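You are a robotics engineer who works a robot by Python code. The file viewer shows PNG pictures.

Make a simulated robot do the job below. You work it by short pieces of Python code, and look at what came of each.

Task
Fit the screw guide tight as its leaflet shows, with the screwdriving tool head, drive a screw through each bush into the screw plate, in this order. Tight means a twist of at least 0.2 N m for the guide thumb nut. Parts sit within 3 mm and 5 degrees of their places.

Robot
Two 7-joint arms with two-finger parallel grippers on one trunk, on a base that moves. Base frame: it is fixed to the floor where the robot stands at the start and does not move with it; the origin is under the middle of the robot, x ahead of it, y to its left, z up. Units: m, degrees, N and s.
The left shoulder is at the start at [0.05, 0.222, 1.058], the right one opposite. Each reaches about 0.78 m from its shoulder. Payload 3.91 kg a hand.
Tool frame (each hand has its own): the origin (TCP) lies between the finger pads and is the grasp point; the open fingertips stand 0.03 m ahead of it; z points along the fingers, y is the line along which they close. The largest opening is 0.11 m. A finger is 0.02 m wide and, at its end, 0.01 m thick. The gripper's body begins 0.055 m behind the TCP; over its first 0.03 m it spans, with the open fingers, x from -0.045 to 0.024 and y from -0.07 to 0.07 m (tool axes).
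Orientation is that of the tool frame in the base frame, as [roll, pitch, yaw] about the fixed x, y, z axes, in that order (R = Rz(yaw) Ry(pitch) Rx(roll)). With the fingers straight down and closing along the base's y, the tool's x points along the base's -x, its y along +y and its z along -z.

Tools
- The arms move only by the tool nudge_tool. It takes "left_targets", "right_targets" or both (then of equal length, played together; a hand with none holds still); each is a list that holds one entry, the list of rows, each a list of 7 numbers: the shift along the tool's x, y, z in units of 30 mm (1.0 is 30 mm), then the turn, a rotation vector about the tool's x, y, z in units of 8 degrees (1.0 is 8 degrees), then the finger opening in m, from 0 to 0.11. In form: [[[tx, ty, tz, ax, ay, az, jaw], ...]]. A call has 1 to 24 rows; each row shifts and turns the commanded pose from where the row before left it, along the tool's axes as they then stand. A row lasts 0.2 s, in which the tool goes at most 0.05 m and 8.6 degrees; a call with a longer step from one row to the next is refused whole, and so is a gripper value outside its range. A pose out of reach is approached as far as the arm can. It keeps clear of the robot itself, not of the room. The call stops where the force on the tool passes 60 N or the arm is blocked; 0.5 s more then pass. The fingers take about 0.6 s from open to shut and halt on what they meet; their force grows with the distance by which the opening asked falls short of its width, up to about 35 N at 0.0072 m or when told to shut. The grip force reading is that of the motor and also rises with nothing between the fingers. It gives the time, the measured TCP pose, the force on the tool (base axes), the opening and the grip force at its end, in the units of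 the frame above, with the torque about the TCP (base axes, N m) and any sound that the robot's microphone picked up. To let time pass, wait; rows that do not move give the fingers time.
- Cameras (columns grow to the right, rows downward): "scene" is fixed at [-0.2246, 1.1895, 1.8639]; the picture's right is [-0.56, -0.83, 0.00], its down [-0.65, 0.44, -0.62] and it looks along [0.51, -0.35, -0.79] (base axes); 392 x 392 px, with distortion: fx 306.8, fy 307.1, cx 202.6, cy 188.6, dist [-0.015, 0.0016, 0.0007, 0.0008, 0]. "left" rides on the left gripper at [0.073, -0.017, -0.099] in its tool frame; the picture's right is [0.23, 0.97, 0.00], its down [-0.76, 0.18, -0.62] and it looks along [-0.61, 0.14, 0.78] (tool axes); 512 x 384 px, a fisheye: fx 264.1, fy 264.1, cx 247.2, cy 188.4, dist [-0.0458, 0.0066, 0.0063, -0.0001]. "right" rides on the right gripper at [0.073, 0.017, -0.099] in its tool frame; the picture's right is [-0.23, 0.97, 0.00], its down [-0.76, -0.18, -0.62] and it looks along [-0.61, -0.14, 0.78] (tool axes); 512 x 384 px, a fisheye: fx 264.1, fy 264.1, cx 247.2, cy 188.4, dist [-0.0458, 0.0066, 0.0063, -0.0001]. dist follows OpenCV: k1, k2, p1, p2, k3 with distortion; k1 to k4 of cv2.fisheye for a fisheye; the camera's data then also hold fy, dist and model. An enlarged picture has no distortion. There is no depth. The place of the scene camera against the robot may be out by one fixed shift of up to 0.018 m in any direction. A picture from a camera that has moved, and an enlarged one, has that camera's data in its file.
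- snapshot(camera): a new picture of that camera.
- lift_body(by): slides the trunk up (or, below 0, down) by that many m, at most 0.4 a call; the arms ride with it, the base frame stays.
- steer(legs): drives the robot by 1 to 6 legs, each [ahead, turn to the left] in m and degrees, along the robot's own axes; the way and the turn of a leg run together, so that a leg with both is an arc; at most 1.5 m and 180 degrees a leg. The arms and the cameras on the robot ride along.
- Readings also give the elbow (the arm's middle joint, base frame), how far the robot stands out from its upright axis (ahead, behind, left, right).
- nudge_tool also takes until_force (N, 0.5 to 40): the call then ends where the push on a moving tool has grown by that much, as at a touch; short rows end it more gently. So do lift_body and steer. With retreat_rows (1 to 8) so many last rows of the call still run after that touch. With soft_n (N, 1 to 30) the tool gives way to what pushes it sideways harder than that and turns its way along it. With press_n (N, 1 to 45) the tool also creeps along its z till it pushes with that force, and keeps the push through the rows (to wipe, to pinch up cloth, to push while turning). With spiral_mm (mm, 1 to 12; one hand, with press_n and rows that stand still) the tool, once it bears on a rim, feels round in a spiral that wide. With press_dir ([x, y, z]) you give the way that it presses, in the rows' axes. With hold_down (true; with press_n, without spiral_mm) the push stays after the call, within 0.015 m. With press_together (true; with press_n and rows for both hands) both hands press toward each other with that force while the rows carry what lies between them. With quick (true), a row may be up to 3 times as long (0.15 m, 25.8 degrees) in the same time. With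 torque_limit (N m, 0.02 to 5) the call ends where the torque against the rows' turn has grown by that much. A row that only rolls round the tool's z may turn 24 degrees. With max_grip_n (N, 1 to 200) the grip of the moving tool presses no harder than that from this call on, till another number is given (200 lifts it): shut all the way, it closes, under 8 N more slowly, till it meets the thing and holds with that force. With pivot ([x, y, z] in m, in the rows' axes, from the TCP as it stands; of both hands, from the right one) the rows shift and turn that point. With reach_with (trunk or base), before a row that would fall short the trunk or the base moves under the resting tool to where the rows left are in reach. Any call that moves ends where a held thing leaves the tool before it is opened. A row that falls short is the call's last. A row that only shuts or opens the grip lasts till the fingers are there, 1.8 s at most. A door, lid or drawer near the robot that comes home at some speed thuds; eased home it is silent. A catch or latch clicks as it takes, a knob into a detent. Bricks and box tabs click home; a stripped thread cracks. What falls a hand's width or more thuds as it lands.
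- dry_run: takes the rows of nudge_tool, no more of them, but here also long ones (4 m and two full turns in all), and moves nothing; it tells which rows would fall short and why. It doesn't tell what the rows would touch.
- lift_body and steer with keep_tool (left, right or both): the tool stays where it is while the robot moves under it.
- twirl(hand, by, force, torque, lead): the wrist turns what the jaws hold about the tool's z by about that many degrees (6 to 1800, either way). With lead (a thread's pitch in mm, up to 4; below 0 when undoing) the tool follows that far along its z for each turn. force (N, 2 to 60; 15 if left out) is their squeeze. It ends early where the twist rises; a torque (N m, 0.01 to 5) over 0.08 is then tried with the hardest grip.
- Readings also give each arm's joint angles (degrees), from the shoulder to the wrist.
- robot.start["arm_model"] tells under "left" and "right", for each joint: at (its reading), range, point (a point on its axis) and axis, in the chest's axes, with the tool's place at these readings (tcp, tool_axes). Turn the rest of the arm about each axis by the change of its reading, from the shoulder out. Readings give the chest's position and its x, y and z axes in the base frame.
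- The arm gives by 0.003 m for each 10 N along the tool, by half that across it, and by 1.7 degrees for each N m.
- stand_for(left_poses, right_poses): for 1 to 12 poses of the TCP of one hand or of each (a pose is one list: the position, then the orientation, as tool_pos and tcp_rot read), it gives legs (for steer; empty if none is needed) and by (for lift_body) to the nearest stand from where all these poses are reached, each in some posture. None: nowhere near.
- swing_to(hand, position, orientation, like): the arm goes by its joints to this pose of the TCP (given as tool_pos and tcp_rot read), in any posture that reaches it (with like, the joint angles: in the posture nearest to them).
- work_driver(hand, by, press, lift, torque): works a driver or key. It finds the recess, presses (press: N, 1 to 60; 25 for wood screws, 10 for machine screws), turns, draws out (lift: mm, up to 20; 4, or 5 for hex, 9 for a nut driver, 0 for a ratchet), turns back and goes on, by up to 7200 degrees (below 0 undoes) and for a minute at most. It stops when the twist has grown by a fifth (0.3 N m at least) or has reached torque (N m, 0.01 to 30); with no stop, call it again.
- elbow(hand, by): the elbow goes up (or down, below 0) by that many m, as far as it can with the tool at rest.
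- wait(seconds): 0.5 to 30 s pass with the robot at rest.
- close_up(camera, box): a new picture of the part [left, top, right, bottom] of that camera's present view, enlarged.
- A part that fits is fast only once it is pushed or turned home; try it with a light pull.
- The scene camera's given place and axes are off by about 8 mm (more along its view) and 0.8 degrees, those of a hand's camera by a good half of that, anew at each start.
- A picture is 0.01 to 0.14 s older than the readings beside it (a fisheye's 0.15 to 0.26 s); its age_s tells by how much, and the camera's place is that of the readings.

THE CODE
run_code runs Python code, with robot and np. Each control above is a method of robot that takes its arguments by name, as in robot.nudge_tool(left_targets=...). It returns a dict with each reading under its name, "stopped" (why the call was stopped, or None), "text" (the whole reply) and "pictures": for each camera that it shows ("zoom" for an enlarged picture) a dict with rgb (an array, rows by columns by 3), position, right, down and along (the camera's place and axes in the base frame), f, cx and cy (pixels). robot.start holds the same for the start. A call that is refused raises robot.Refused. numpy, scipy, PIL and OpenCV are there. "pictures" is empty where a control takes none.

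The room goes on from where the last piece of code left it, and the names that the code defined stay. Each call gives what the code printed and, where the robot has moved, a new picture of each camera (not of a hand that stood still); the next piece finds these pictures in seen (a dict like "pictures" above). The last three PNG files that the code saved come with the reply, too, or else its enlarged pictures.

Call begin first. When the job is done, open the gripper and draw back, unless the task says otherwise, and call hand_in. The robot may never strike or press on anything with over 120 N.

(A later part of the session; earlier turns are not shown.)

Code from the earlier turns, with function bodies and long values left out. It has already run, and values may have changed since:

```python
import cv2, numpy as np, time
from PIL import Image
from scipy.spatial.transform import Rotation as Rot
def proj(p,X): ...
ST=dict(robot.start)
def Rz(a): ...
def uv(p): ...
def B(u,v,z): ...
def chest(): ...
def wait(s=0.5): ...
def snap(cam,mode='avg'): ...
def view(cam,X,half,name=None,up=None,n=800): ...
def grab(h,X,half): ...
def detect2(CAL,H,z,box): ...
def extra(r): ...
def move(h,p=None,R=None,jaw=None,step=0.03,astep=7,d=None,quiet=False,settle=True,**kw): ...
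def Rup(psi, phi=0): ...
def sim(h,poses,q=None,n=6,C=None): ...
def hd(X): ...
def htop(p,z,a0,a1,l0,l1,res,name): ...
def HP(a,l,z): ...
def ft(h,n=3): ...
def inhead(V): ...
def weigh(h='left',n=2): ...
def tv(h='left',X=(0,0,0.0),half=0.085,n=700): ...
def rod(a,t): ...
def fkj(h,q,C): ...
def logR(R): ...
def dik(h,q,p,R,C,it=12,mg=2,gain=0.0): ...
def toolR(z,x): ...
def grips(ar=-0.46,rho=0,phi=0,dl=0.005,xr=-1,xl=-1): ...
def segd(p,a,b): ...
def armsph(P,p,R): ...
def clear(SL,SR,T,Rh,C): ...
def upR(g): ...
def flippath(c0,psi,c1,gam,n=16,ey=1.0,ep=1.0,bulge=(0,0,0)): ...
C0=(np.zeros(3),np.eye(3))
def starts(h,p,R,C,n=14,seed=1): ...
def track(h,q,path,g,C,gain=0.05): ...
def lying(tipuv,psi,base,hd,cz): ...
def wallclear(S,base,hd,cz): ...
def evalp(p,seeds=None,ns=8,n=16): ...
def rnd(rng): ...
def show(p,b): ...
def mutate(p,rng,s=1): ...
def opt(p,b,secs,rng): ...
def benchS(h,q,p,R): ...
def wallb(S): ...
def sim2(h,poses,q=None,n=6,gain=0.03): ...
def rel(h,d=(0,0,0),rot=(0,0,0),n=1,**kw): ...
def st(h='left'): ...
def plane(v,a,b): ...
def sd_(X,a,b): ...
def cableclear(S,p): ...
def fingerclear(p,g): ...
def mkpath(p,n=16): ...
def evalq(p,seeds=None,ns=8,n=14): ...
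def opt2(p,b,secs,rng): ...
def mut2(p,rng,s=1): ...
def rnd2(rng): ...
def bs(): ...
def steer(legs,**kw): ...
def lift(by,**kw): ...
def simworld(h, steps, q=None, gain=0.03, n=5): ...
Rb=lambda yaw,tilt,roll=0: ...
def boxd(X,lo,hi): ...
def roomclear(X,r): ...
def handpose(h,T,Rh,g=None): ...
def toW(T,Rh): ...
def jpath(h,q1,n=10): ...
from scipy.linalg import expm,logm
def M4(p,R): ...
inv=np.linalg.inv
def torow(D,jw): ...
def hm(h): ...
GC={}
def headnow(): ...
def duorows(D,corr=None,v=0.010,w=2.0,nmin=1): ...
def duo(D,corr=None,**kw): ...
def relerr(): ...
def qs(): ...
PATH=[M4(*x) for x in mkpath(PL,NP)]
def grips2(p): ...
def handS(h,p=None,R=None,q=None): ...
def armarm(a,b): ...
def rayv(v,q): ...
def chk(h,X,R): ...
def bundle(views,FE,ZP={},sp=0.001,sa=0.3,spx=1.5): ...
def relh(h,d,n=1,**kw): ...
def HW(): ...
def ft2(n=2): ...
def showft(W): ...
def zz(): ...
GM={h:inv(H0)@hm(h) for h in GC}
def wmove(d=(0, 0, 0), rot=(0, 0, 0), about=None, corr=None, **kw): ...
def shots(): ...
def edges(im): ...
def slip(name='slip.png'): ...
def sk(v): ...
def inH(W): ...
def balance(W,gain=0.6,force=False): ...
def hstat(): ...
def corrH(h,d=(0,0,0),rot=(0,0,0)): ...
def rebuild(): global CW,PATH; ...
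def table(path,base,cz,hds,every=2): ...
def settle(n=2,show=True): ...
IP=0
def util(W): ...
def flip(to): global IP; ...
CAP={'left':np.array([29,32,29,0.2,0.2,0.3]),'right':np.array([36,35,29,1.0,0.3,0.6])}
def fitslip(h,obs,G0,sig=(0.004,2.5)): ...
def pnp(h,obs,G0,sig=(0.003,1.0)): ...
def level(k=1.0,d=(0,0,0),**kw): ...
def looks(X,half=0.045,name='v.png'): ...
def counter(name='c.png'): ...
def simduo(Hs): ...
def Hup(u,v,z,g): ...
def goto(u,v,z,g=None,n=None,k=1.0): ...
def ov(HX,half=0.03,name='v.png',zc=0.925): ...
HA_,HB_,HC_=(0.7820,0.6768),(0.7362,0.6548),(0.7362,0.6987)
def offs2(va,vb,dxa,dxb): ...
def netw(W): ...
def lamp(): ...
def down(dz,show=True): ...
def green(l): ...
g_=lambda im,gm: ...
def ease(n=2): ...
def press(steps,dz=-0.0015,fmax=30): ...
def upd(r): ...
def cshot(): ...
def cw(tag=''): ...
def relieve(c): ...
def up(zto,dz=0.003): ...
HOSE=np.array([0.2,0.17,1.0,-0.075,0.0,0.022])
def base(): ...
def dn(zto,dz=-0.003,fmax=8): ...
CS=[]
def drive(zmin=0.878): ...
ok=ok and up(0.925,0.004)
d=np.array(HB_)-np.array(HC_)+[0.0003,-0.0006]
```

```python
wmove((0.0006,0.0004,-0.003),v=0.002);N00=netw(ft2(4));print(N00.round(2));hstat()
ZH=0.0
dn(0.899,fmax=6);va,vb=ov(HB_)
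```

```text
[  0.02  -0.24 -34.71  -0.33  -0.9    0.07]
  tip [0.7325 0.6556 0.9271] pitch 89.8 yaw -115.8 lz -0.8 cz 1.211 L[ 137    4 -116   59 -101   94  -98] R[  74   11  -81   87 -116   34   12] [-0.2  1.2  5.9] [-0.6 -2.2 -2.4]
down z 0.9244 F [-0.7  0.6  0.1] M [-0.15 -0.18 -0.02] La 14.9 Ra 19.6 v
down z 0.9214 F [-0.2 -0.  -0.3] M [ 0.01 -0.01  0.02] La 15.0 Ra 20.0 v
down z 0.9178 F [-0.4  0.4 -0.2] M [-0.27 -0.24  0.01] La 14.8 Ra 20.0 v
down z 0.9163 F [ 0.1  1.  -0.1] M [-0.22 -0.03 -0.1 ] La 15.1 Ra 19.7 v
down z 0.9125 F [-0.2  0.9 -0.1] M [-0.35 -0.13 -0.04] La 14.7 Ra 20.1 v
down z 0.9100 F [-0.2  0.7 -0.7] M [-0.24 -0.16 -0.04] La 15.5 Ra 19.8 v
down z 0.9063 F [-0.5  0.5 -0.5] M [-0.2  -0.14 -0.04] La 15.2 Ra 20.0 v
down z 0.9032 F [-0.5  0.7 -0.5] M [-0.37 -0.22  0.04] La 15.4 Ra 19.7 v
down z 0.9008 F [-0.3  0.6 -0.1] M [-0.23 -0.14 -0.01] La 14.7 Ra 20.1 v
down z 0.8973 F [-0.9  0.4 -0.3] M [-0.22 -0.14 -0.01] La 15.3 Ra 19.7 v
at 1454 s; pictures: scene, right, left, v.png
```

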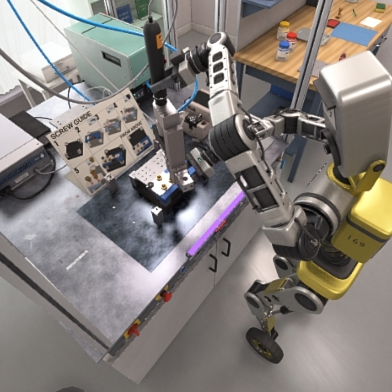

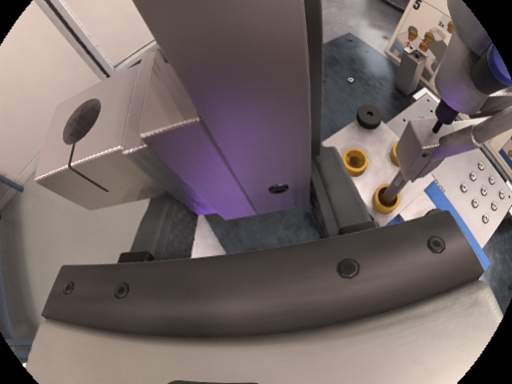

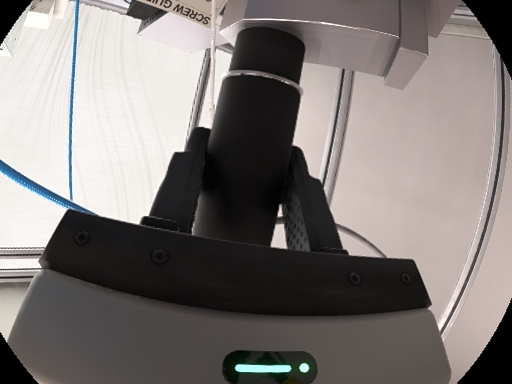

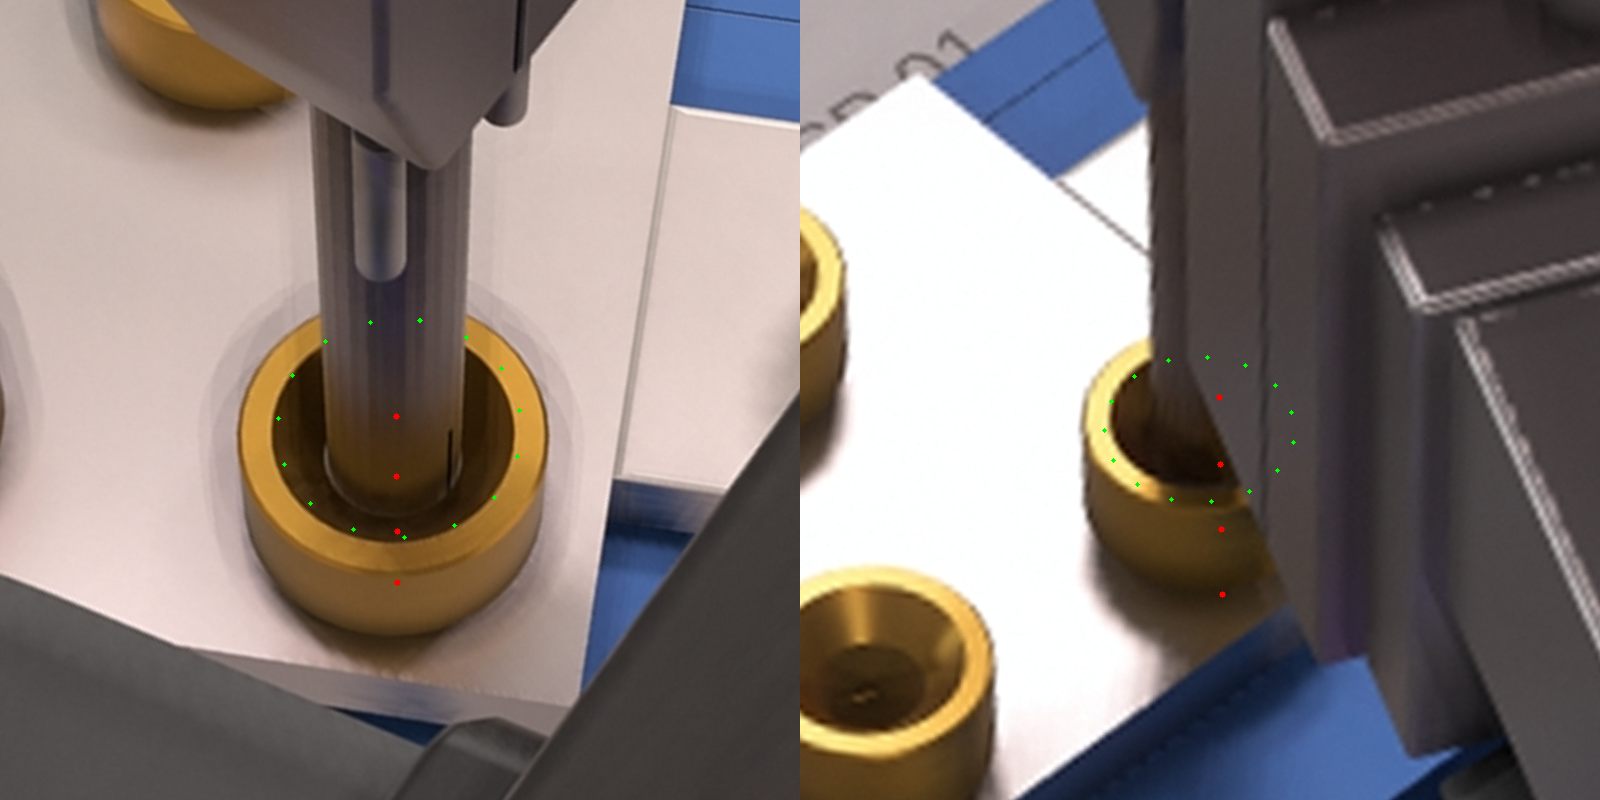

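```python
import inspect
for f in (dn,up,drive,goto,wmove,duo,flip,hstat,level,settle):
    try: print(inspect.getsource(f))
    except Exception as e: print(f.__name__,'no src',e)
hstat(); showft()
```

```text
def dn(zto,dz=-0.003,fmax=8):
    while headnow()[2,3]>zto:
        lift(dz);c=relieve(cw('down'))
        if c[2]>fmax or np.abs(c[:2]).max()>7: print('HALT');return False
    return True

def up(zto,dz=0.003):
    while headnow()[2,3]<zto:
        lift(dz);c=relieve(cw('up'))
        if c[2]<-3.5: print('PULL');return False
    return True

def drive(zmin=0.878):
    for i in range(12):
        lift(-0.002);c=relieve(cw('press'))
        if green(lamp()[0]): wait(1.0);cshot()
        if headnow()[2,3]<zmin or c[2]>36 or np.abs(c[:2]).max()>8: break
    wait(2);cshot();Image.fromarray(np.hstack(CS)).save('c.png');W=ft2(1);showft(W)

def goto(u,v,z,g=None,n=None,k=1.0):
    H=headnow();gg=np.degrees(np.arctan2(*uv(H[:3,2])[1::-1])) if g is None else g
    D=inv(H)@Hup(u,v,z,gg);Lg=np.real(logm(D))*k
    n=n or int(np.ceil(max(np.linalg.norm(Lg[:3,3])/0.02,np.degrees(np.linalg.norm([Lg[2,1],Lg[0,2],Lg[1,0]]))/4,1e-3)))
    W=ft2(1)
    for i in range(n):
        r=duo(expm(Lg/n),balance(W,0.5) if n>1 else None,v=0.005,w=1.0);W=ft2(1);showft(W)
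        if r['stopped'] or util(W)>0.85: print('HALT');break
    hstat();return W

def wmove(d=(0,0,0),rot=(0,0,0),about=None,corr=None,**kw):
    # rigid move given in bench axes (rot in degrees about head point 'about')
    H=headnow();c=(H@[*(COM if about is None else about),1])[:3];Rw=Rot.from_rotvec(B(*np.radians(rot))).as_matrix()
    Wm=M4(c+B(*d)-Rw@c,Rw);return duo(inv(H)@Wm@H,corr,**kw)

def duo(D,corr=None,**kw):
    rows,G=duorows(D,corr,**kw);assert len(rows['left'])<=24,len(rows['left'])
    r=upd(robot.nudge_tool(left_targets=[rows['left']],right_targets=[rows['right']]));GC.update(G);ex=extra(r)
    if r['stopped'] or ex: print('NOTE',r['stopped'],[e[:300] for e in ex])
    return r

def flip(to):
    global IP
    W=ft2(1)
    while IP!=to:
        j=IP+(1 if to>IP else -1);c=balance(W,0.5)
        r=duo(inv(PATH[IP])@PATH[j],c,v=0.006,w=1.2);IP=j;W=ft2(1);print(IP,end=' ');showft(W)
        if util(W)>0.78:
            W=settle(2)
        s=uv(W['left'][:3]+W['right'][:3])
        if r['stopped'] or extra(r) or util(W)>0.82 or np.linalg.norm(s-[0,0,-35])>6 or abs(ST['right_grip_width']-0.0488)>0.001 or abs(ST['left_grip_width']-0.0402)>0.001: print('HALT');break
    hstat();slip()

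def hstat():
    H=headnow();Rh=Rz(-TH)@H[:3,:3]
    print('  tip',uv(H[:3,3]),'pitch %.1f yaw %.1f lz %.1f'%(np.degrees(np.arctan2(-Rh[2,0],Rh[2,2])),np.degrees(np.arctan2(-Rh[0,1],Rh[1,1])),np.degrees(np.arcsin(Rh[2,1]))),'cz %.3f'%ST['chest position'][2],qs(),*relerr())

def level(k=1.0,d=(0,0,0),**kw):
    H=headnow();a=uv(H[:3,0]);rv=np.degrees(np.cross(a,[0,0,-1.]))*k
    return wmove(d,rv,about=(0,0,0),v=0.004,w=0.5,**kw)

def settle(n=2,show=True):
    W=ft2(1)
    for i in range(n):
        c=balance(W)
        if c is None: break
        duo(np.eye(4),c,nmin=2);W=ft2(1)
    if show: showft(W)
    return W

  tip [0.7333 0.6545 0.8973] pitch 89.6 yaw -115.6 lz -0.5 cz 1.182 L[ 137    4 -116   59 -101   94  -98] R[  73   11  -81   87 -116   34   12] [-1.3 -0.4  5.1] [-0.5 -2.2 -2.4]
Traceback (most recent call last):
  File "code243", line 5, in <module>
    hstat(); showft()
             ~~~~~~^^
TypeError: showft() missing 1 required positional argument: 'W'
at 1454 s; pictures: none, as the robot has not moved
```

```python
ok=dn(0.893)
if ok:
    CS=[];drive()
hstat()
```

```text
down z 0.8946 F [-1.5  0.3 -0.3] M [-0.05 -0.36 -0.03] La 14.7 Ra 20.4 v
down z 0.8908 F [-0.7  0.1  0.1] M [-0.14 -0.06 -0.01] La 15.1 Ra 19.6 v
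press z 0.8906 F [-0.5  0.7  4. ] M [-0.2  -0.16 -0.08] La 12.0 Ra 18.6 v
press z 0.8883 F [-0.9  1.   6.6] M [-0.18 -0.12 -0.02] La 9.7 Ra 18.4 v
press z 0.8874 F [-0.3  1.1  7.8] M [-0.11 -0.18 -0.04] La 8.4 Ra 18.6 v
press z 0.8852 F [-0.5  0.7  8.5] M [-0.07 -0.15  0.05] La 8.5 Ra 17.8 v
press z 0.8836 F [-0.3  1.5  9.8] M [-0.18 -0.15 -0.05] La 7.9 Ra 17.0 G
press z 0.8820 F [-0.1  1.3 11. ] M [-0.05 -0.17 -0.01] La 6.7 Ra 17.0 G
press z 0.8809 F [-0.1  1.8 12.4] M [-0.29 -0.18  0.02] La 5.3 Ra 17.0 G
press z 0.8782 F [ 0.1  2.6 12.8] M [-0.37 -0.18 -0.01] La 5.1 Ra 16.9 G
  ease z 0.8783 F [-1.1  1.4 12.6] M [-0.3   0.07 -0.01] La 4.8 Ra 17.3 G
press z 0.8779 F [-1.6  0.7 14.4] M [-0.3  -0.02 -0.02] La 4.0 Ra 16.3 G
L F[ 4.   2.3 -0.8] M[ 0.05 -0.06  0.04] w0.0401  R F[16.8 -4.2  1.7] M[0.05 0.08 0.15] w0.0489 sum [ -2.2   0.2 -20.7]
  tip [0.7325 0.6558 0.8778] pitch 90.1 yaw -115.8 lz -0.5 cz 1.156 L[ 137    4 -116   59 -101   94  -99] R[  74   11  -81   87 -116   34   12] [0.3 1.3 6.1] [-0.6 -2.2 -2.4]
at 1477 s; pictures: scene, right, left, c.png
```

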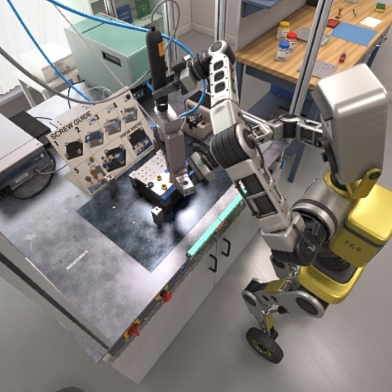

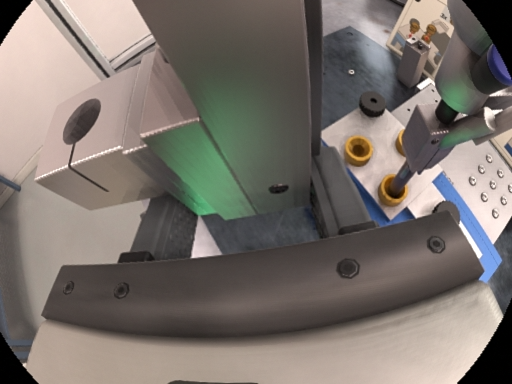

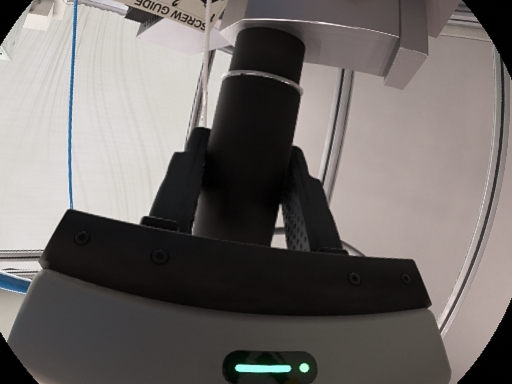

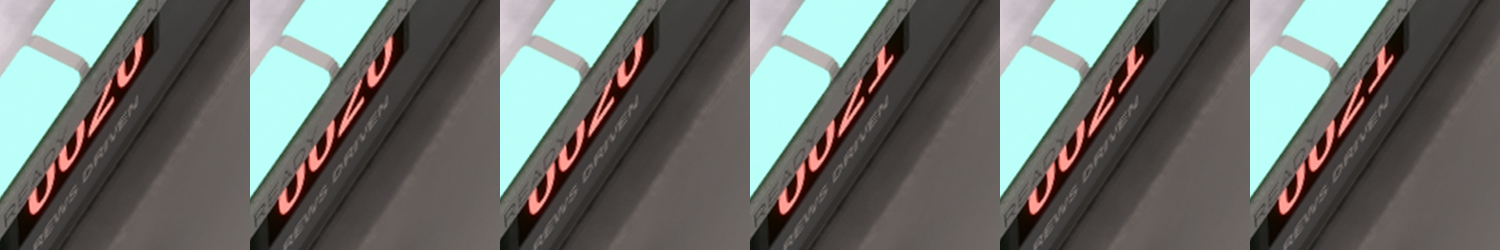

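```python
ok=up(0.90)
if ok: ok=up(0.925,0.004)
hstat(); showft(ft2(1))
```

```text
up z 0.8799 F [-1.6  0.5 12.1] M [-0.1  -0.05 -0.05] La 5.8 Ra 16.9 G
up z 0.8820 F [-2.   1.  10.4] M [-0.29 -0.3  -0.02] La 6.0 Ra 18.3 G
up z 0.8852 F [-2.   0.   8.5] M [-0.02 -0.31 -0.02] La 7.5 Ra 18.7 v
up z 0.8868 F [-1.6  0.8  7.4] M [-0.19 -0.16 -0.05] La 7.9 Ra 19.4 v
up z 0.8894 F [-2.4  0.3  6. ] M [-0.15 -0.26  0.01] La 8.6 Ra 20.2 v
  ease z 0.8894 F [-2.   0.8  5.7] M [-0.21 -0.24 -0.03] La 9.0 Ra 20.0 v
up z 0.8908 F [-1.7  1.   0.5] M [-0.31 -0.09 -0.05] La 11.6 Ra 22.7 v
up z 0.8927 F [-0.2  0.5 -0.2] M [-0.21  0.02 -0.02] La 12.2 Ra 22.7 v
up z 0.8971 F [-1.5  0.6  0.2] M [-0.22 -0.23 -0.  ] La 11.7 Ra 22.8 v
up z 0.8990 F [-0.4  0.8 -0.3] M [-0.38 -0.24 -0.05] La 11.6 Ra 23.4 v
up z 0.9023 F [ 0.2  0.3 -0.2] M [-0.1   0.11 -0.05] La 11.8 Ra 23.1 v
up z 0.9055 F [-0.2  0.2 -0.2] M [-0.08 -0.09 -0.05] La 11.7 Ra 23.2 v
up z 0.9110 F [-0.   0.7 -0.4] M [-0.19 -0.15 -0.06] La 11.7 Ra 23.5 v
up z 0.9149 F [-0.7  0.  -0.3] M [-0.04 -0.31 -0.03] La 11.8 Ra 23.3 v
up z 0.9179 F [ 0.4  1.1 -0.8] M [-0.34  0.09 -0.13] La 12.1 Ra 23.5 v
up z 0.9228 F [-0.6  0.1 -0.8] M [ 0.02 -0.28 -0.1 ] La 12.0 Ra 23.6 v
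up z 0.9266 F [-0.1  0.3  0.4] M [-0.17 -0.13 -0.01] La 11.3 Ra 23.0 v
  tip [0.7341 0.6556 0.9266] pitch 90.0 yaw -115.9 lz -0.5 cz 1.207 L[ 137    4 -116   59 -101   94  -99] R[  74   11  -81   87 -116   34   12] [-0.1 -0.2  7.2] [-0.6 -2.5 -2.7]
L F[11.9  4.4 -1.1] M[-0.02 -0.14  0.07] w0.0401  R F[23.2 -4.4  0.7] M[0.02 0.15 0.11] w0.0489 sum [ -0.2   0.5 -35.1]
at 1500 s; pictures: scene, right, left
```

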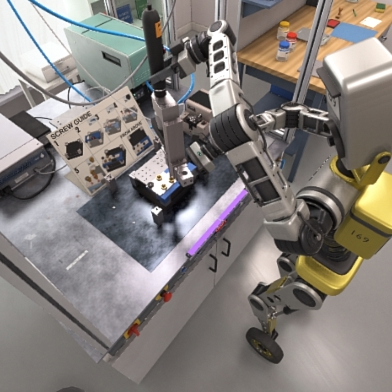

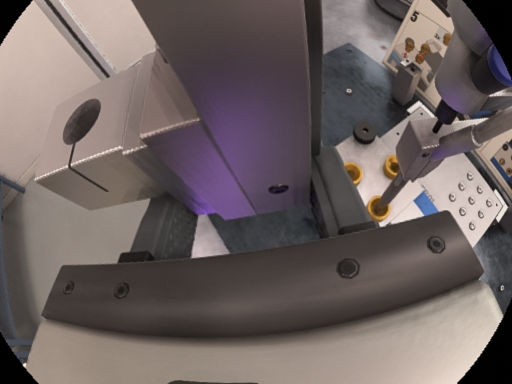

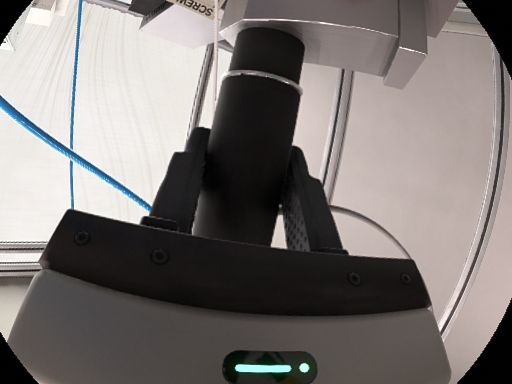

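```python
lift(0.012);showft(ft2(1));lift(0.014);showft(ft2(1));hstat()
ov(HB_,half=0.05)
counter()
```

```text
L F[12.3  3.9 -1. ] M[ 0.01 -0.18  0.02] w0.0401  R F[22.9 -4.2  1. ] M[0.01 0.19 0.11] w0.0489 sum [ -0.5   0.1 -35.2]
L F[12.3  3.8 -1.4] M[-0.03 -0.14  0.03] w0.0401  R F[23.2 -4.   1.3] M[0.11 0.22 0.09] w0.0489 sum [ -0.4   0.4 -35.5]
  tip [0.7349 0.6558 0.9522] pitch 90.1 yaw -115.8 lz -0.5 cz 1.232 L[ 137    4 -116   59 -101   94  -99] R[  74   11  -81   87 -116   34   12] [-0.7  0.4  7.9] [-0.5 -2.4 -2.6]
at 1503 s; pictures: scene, right, left, v.png, c.png
```

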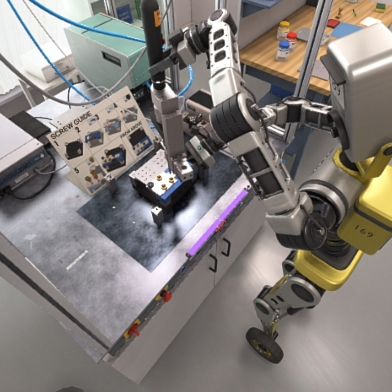

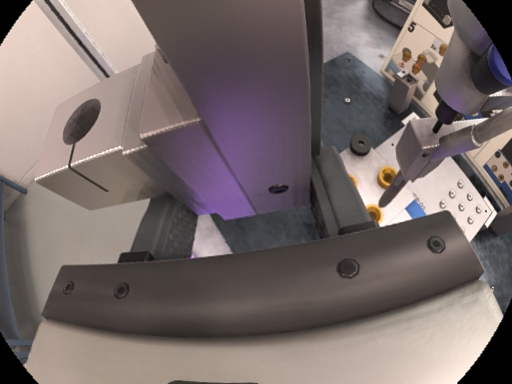

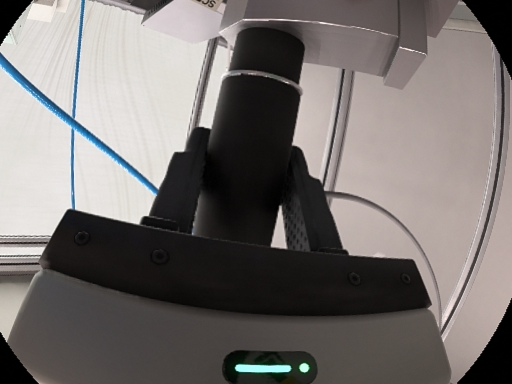

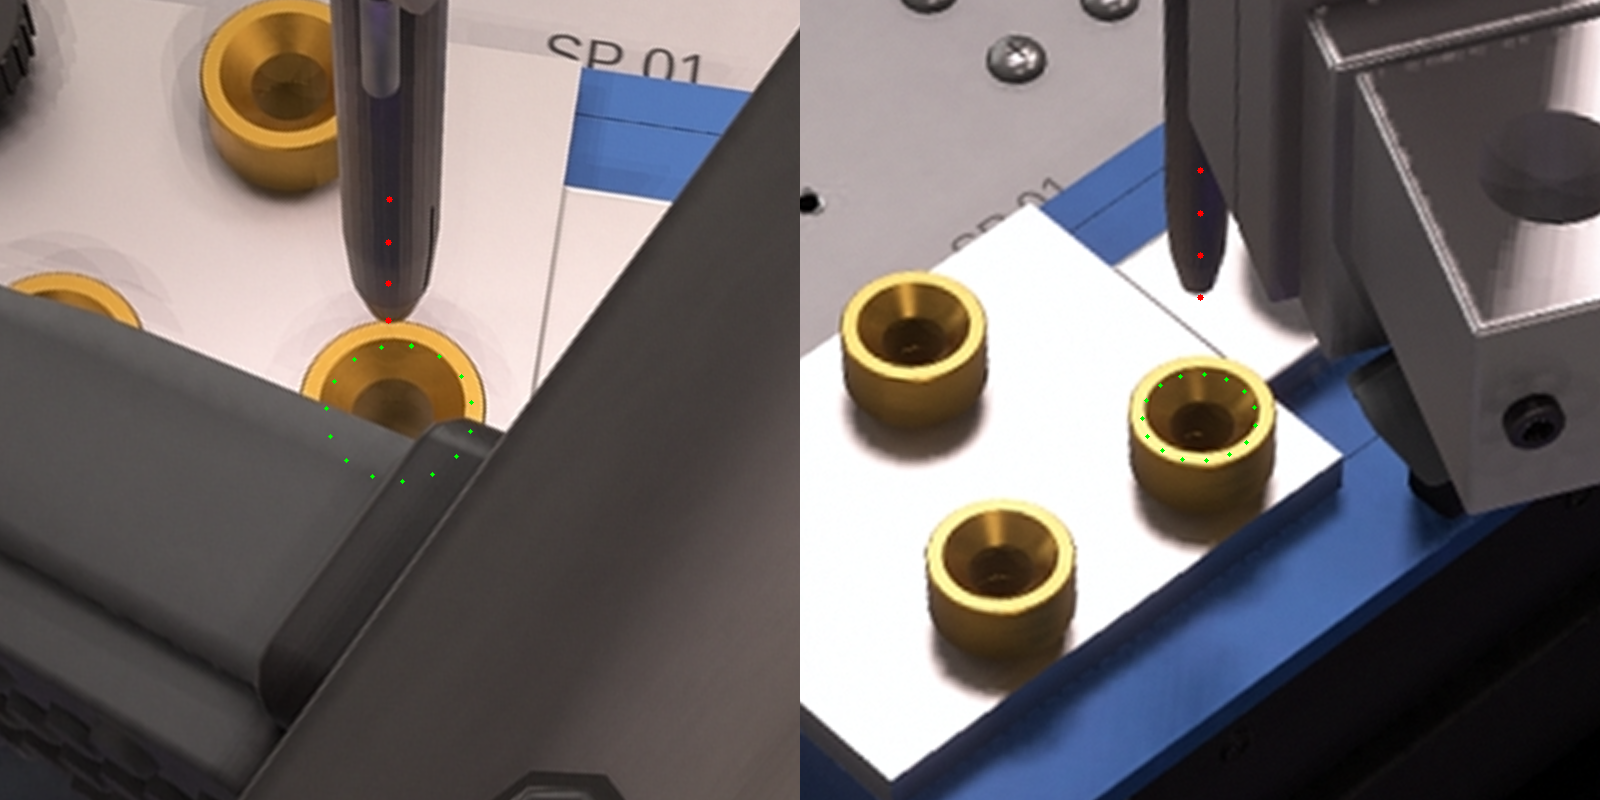

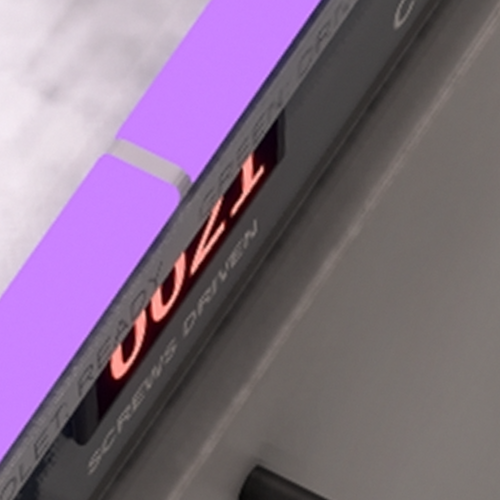

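```python
for cam in('right','left'):
    p=seen[cam];print(cam,uv(np.array(p['position'])),proj(p,[np.array(p['position'])+[0,0,-0.1]]))
print(IP,len(PATH));print(chest());bs()
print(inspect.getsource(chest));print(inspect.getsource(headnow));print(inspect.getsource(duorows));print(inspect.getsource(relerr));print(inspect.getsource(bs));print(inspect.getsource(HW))
print(C0);print(CAP)
for i in range(0,29,2):
    M=PATH[i];print(i,M[:3,3].round(3),M[:3,0].round(2),M[:3,1].round(2))
print(GM);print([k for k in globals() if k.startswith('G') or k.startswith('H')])
```

```text
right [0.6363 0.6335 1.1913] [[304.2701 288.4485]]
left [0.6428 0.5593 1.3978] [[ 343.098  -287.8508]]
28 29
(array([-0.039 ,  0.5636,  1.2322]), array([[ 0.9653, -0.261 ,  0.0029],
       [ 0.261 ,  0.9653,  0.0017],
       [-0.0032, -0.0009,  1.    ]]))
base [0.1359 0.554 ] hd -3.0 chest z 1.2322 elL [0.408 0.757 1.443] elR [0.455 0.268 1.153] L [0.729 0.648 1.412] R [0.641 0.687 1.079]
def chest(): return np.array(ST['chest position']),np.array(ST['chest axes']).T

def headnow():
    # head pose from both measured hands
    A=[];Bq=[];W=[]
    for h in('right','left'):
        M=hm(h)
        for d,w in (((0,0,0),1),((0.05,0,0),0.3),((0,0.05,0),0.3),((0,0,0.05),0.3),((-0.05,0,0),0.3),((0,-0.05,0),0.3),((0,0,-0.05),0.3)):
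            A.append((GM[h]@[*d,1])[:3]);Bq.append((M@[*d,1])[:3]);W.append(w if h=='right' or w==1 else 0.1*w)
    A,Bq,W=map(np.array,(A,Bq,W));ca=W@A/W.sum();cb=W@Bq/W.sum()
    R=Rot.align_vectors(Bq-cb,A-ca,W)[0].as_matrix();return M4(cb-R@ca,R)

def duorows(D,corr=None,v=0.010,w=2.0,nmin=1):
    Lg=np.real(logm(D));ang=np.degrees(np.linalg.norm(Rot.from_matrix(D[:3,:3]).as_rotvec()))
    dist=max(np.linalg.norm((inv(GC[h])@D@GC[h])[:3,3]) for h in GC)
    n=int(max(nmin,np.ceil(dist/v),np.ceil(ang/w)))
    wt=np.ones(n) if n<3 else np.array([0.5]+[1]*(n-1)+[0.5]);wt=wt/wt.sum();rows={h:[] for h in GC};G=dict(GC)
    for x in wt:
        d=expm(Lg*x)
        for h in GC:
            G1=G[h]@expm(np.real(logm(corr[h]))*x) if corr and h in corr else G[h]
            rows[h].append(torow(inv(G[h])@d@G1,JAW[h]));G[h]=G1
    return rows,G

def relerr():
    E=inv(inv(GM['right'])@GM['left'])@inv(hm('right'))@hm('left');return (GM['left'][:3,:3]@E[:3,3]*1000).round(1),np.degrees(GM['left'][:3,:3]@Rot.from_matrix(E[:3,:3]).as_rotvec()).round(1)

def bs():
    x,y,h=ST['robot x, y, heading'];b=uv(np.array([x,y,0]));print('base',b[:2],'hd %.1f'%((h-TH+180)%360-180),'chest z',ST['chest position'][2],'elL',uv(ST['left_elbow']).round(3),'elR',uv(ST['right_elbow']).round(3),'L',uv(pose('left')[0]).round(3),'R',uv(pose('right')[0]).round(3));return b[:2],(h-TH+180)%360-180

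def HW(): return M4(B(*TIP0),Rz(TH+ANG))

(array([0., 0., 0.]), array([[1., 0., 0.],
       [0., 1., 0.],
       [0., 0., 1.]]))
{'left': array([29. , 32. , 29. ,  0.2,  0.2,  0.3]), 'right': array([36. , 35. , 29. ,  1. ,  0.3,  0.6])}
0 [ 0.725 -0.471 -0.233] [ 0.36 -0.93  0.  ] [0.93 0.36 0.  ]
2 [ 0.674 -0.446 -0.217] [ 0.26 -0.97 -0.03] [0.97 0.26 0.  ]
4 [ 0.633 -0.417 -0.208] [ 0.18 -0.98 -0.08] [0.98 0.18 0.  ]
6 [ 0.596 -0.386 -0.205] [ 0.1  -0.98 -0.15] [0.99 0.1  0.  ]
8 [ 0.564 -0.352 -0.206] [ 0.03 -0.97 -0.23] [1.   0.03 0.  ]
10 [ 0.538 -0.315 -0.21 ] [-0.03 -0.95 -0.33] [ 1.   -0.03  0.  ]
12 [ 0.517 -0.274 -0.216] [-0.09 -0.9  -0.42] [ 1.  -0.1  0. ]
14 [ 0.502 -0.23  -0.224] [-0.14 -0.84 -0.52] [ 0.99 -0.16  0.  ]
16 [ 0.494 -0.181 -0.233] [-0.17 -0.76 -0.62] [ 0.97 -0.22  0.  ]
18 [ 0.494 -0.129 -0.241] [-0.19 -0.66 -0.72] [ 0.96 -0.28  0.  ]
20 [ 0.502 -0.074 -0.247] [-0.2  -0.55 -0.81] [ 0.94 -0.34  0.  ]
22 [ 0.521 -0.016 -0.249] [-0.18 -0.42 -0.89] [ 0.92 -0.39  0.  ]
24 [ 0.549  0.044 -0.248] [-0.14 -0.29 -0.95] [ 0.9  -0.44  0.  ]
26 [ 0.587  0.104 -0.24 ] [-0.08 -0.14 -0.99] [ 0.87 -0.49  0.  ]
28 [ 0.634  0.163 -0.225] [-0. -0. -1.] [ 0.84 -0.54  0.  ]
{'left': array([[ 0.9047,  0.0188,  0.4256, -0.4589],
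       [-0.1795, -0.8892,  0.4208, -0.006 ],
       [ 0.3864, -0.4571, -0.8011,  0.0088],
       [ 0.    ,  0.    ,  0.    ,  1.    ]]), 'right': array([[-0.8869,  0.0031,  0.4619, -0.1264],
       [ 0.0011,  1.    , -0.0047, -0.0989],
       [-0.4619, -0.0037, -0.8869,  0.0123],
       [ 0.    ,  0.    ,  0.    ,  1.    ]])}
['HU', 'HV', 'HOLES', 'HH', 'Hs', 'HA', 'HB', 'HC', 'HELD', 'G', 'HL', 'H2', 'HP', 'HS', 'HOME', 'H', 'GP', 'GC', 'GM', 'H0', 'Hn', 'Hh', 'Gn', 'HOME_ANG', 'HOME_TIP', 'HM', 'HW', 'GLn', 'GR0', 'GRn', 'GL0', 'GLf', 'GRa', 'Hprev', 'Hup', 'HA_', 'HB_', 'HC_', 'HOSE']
at 1503 s; pictures: none, as the robot has not moved
```

```python
def CM():
    c,R=chest();yaw=np.degrees(np.arctan2(R[1,0],R[0,0]));return M4(c,Rz(yaw))
def patherr(i=None):
    i=IP if i is None else i
    T=CM()@PATH[i];H=headnow();E=inv(T)@H
    print('  vs PATH[%d]: dtip'%i,uv(H[:3,3]-T[:3,3]).round(4),'drot(bench)',uv(np.degrees(Rot.from_matrix(H[:3,:3]@T[:3,:3].T).as_rotvec())).round(1))
T=CM()@PATH[28];print(uv(T[:3,3]),np.degrees(np.arctan2(*uv(T[:3,2])[1::-1])));patherr()
H=headnow();T=Hup(0.773,0.679,0.995,-126.8);Lg=np.real(logm(inv(H)@T))
simduo([H@expm(Lg*k) for k in np.linspace(0,1,5)])
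print(HOSE)
snap('scene');Image.fromarray(view('scene',B(0.75,0.75,1.3),0.5,None,n=1000)['rgb']).save('v.png')
```

```text
[0.7812 0.6764 1.007 ] -125.76792622504979
  vs PATH[28]: dtip [-0.0463 -0.0205 -0.0548] drot(bench) [0.4 0.4 9.9]
l [ 138.    5. -117.   64. -104.   92.  -95.] e0.0000 roof 0.233  r [  73.   11.  -81.   88. -117.   33.   12.] e0.0001 fix 0.141   0.131
l [ 138.    7. -117.   63. -104.   89.  -99.] e0.0000 roof 0.222  r [  74.    8.  -80.   85. -121.   35.   17.] e0.0000 fix 0.151   0.131
l [ 138.    8. -116.   61. -104.   86. -102.] e0.0000 roof 0.211  r [  75.    5.  -79.   82. -124.   36.   20.] e0.0000 fix 0.162   0.131
l [ 138.    9. -115.   60. -104.   83. -106.] e0.0000 roof 0.201  r [  76.    2.  -78.   78. -127.   38.   23.] e0.0000 fix 0.173   0.131
l [ 138.   10. -114.   57. -104.   81. -111.] e0.0000 roof 0.190  r [  77.   -1.  -77.   74. -129.   39.   26.] e0.0000 fix 0.183   0.131
[ 0.2    0.17   1.    -0.075  0.     0.022]
at 1503 s; pictures: v.png
```

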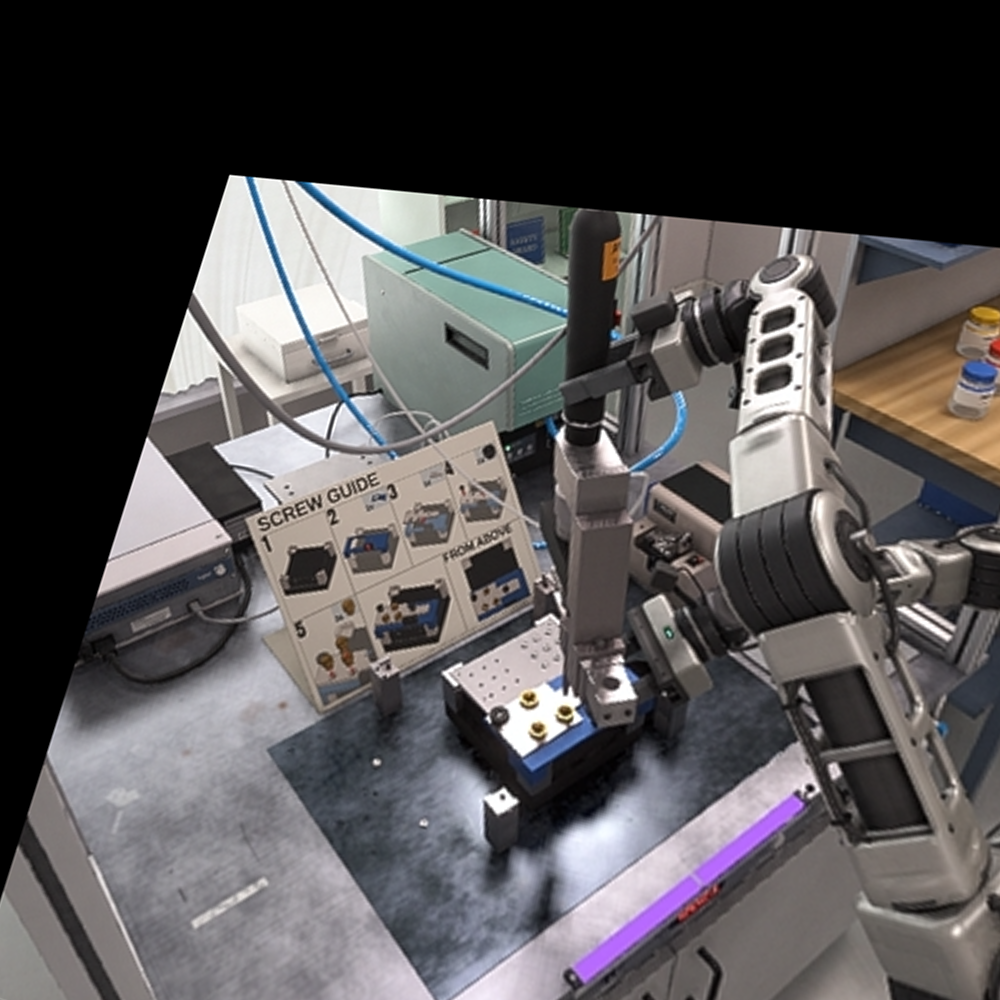

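```python
W=goto(0.775,0.678,0.997,-126.3);patherr();W=settle(2);hstat();slip()
```

```text
L F[12.7  3.2 -0.7] M[-0.   -0.02 -0.05] w0.0401  R F[21.8 -2.8  0.6] M[ 0.03  0.09 -0.08] w0.0489 sum [  0.   -0.3 -34.4]
L F[11.9  3.3 -1.4] M[ 0.06 -0.09 -0.09] w0.0401  R F[23.9 -3.5  0.8] M[-0.    0.04  0.01] w0.0489 sum [ -0.3   0.4 -35.8]
L F[16.7  1.5 -1.1] M[-0.01 -0.02 -0.2 ] w0.0401  R F[18.2 -0.9  0.3] M[ 0.03 -0.1  -0.14] w0.0489 sum [  0.6   0.2 -34.9]
L F[15.2  1.7 -1.1] M[-0.01 -0.05 -0.25] w0.0401  R F[20.  -2.5  0.5] M[ 0.05  0.   -0.05] w0.0489 sum [ -0.4   0.7 -35.2]
  tip [0.7754 0.6799 0.9968] pitch 89.6 yaw -126.1 lz 0.1 cz 1.232 L[ 136    7 -113   48 -101   83 -116] R[  79   -1  -78   73 -125   40   23] [-1.6  0.4  6.1] [-0.5 -2.5 -2.6]
  vs PATH[28]: dtip [-0.006   0.0034 -0.0102] drot(bench) [-0.4  0.1 -0.3]
L F[15.   2.2 -1. ] M[-0.04 -0.07 -0.08] w0.0401  R F[19.4 -2.5  1. ] M[ 0.02  0.02 -0.03] w0.0489 sum [ -0.4  -0.1 -34.4]
  tip [0.775  0.6795 0.9968] pitch 89.5 yaw -126.2 lz 0.0 cz 1.232 L[ 136    7 -113   47 -100   83 -117] R[  79   -1  -78   73 -125   40   23] [-2.   0.8  6.2] [-0.5 -2.6 -2.8]
at 1514 s; pictures: scene, right, left, slip.png
```

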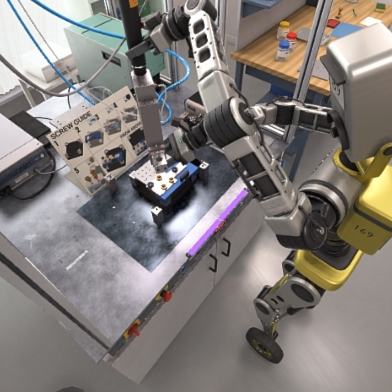

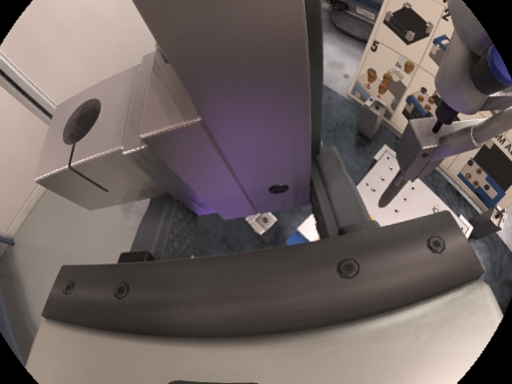

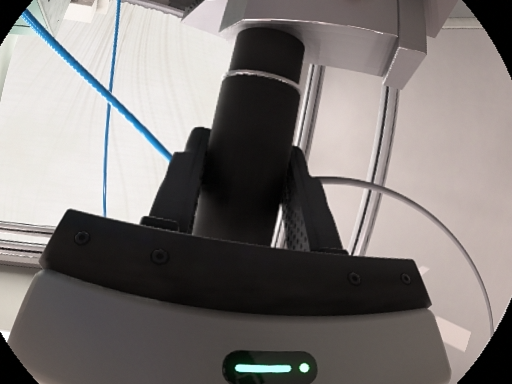

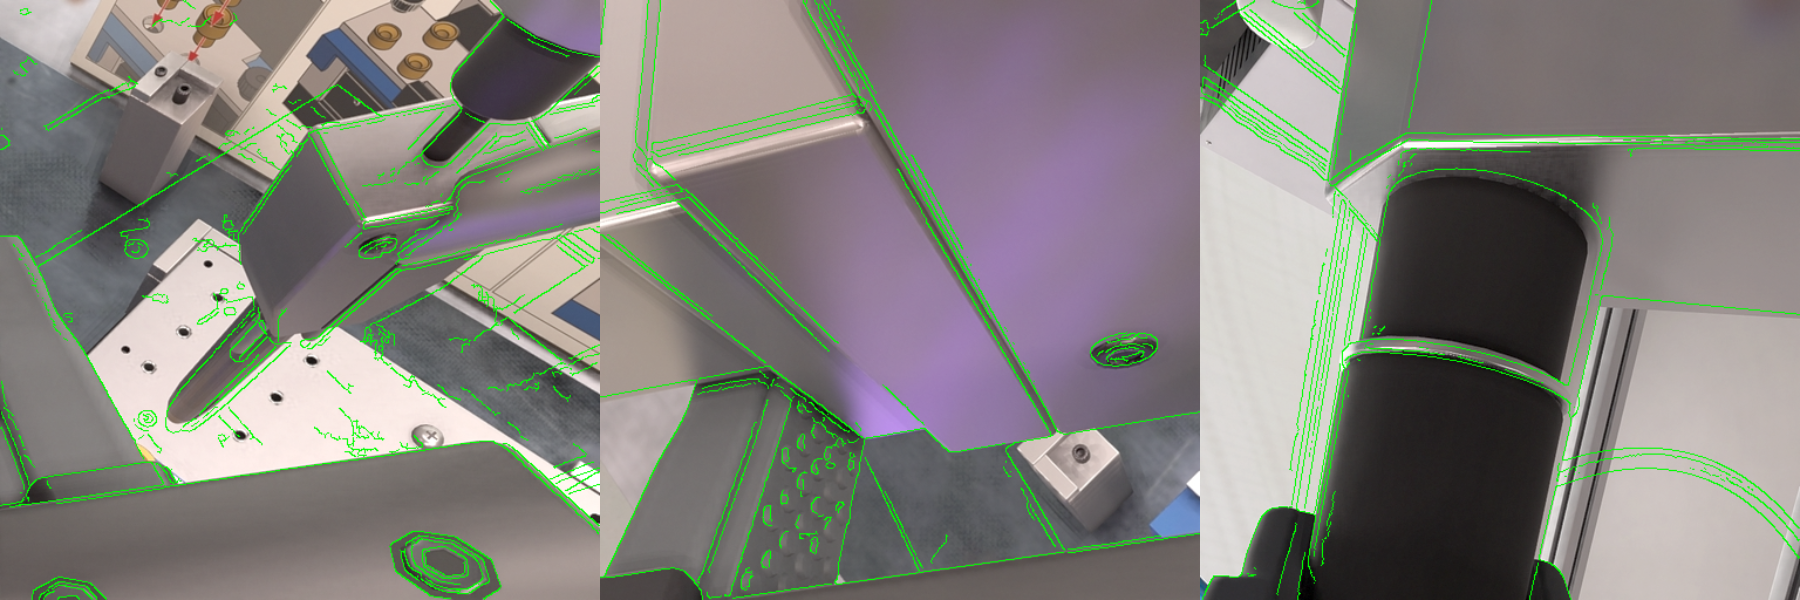

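```python
def cmpG():
    for nm,G in(('GM',GM),('GC',GC)):
        E=inv(inv(G['right'])@G['left'])@inv(hm('right'))@hm('left');print(nm,(G['left'][:3,:3]@E[:3,3]*1000).round(1),np.degrees(G['left'][:3,:3]@Rot.from_matrix(E[:3,:3]).as_rotvec()).round(1))
cmpG()
def refit():
    H=headnow()
    for h in GM: GM[h]=inv(H)@hm(h);GC[h]=GM[h].copy()
GM_OLD={h:GM[h].copy() for h in GM};GC_OLD={h:GC[h].copy() for h in GM}
refit();cmpG()
r=steer([[-0.03,0]],until_force=10);showft(ft2(1))
if not r['stopped']:
    r=steer([[0,13]],until_force=10);showft(ft2(1))
hstat();patherr()
x,y,h=ST['robot x, y, heading']
tr=table(PATH[::-1],uv(np.array([x,y,0]))[:2],1.222,[10,22,32,42,52,62])
```

```text
GM [-2.   0.8  6.2] [-0.5 -2.6 -2.8]
GC [-10.3   7.7  12.5] [ 0.8  0.9 -1.6]
GM [ 0. -0.  0.] [-0.  0.  0.]
GC [ 0. -0.  0.] [-0.  0.  0.]
base [0.1062 0.5527] hd -3.3 chest z 1.2328 elL [0.379 0.773 1.439] elR [0.44  0.334 1.178] L [0.738 0.68  1.454] R [0.661 0.73  1.122]
L F[17.2  2.1 -0.6] M[-0.06 -0.17 -0.08] w0.0401  R F[18.3 -2.2  0.2] M[0.05 0.01 0.22] w0.0489 sum [ -0.3   0.  -35.5]
base [0.1061 0.5484] hd 10.1 chest z 1.2323 elL [0.328 0.829 1.441] elR [0.474 0.415 1.181] L [0.693 0.82  1.455] R [0.603 0.851 1.121]
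L F[18.4  1.5 -0.6] M[-0.   -0.17 -0.16] w0.0401  R F[16.6 -1.2  0.2] M[-0.01 -0.05  0.  ] w0.0489 sum [  0.  -0. -35.]
  tip [0.6968 0.8212 0.9931] pitch 89.3 yaw -113.3 lz -0.6 cz 1.232 L[ 136    6 -113   46 -100   84 -118] R[  79   -1  -78   73 -124   40   23] [ 2.6 -0.1  0.9] [-0.1 -0.2 -0. ]
  vs PATH[28]: dtip [-0.0099  0.0018 -0.014 ] drot(bench) [-0.4  0.8 -0.5]
mg 19.357334183134263 13.274355738829584
 0 pitch 89 tipz 0.997    81fi  140ro  126lw   60lw   74lw  173lw
 2 pitch 80 tipz 0.982    65fi   90fi  121lw   71lw   87lw  169lw
 4 pitch 71 tipz 0.974    57fi   69fi   97lw   69lw  101lw  166lw
 6 pitch 62 tipz 0.973    56fi   69fi   78lw   79lw  115lw  164lw
 8 pitch 54 tipz 0.975    60fi   67fi   65lw   93lw  127lw  163lw
10 pitch 46 tipz 0.981    63fi   65fi   62lw  102fi  138lw  161lw
12 pitch 38 tipz 0.989    67fi   66fi   68lw   83fi  117fi  158lw
14 pitch 31 tipz 0.998    75fi   72fi   72fi   73fi   90fi  152fi
16 pitch 25 tipz 1.006    83rw   78fi   78fi   78fi   79fi  124fi
18 pitch 18 tipz 1.012    76rw   82fi   82fi   82fi   82fi  111fi
20 pitch 13 tipz 1.016    70rw   84fi   84fi   84fi   84fi  115fi
22 pitch  8 tipz 1.017    55pr   74fi   74fi   75fi   82fi  113fi
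24 pitch  4 tipz 1.014    39pr   61fi   61fi   61fi   61fi   81fi
26 pitch  1 tipz 1.005    16pr   40fi   40fi   44fi   44fi   53fi
28 pitch  0 tipz 0.989   -10pr   13fi    0le   12le   23fi   35fi
                           10     22     32     42     52     62
at 1518 s; pictures: scene, right, left
```

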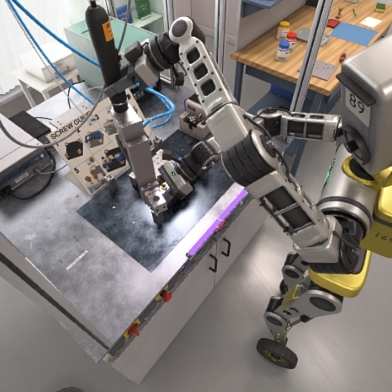

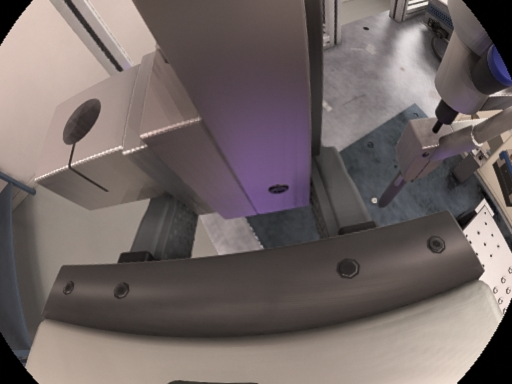

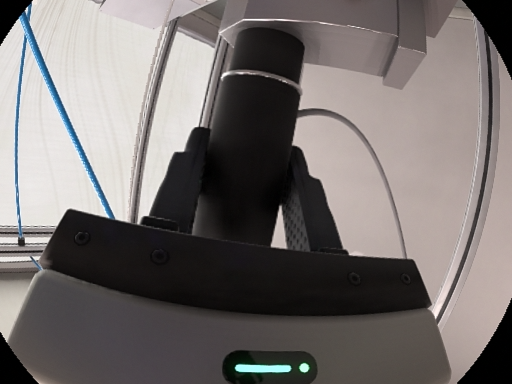

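```python
flip(23);patherr()
```

```text
27 L F[16.9  2.5 -2.6] M[-0.01 -0.09 -0.01] w0.0401  R F[18.  -2.4 -0.8] M[-0.01 -0.01  0.11] w0.0489 sum [ -0.3   0.1 -35.1]
26 L F[15.5  2.8 -3.9] M[-0.03 -0.22 -0.1 ] w0.0401  R F[18.8 -1.9 -2.3] M[-0.02  0.07  0.13] w0.0489 sum [  0.4   0.  -34.8]
25 L F[18.   2.1 -4.8] M[-0.14 -0.15 -0.01] w0.0401  R F[15.9 -2.3 -4.1] M[-0.04 -0.07  0.12] w0.0489 sum [ -0.6   0.1 -35.1]
24 L F[14.7  2.8 -6.5] M[-0.02 -0.14 -0.12] w0.0401  R F[17.9 -2.5 -5. ] M[-0.16  0.03  0.08] w0.0489 sum [ -0.2   0.1 -34.6]
23 L F[13.3  2.6 -8. ] M[-0.1  -0.12 -0.06] w0.0401  R F[18.6 -1.8 -6.1] M[-0.12 -0.01 -0.01] w0.0489 sum [  0.3  -0.1 -34.9]
  tip [0.6199 0.6561 0.9702] pitch 66.1 yaw -105.1 lz -0.8 cz 1.232 L[ 132   12 -107   49  -89   93 -106] R[  82   17  -79   99 -106   63   17] [ 1.  -0.2 -0.8] [-0.1 -0.7 -0.4]
  vs PATH[23]: dtip [-0.0124 -0.0006 -0.0126] drot(bench) [-0.5  1.  -0.4]
at 1530 s; pictures: scene, right, left, slip.png
```

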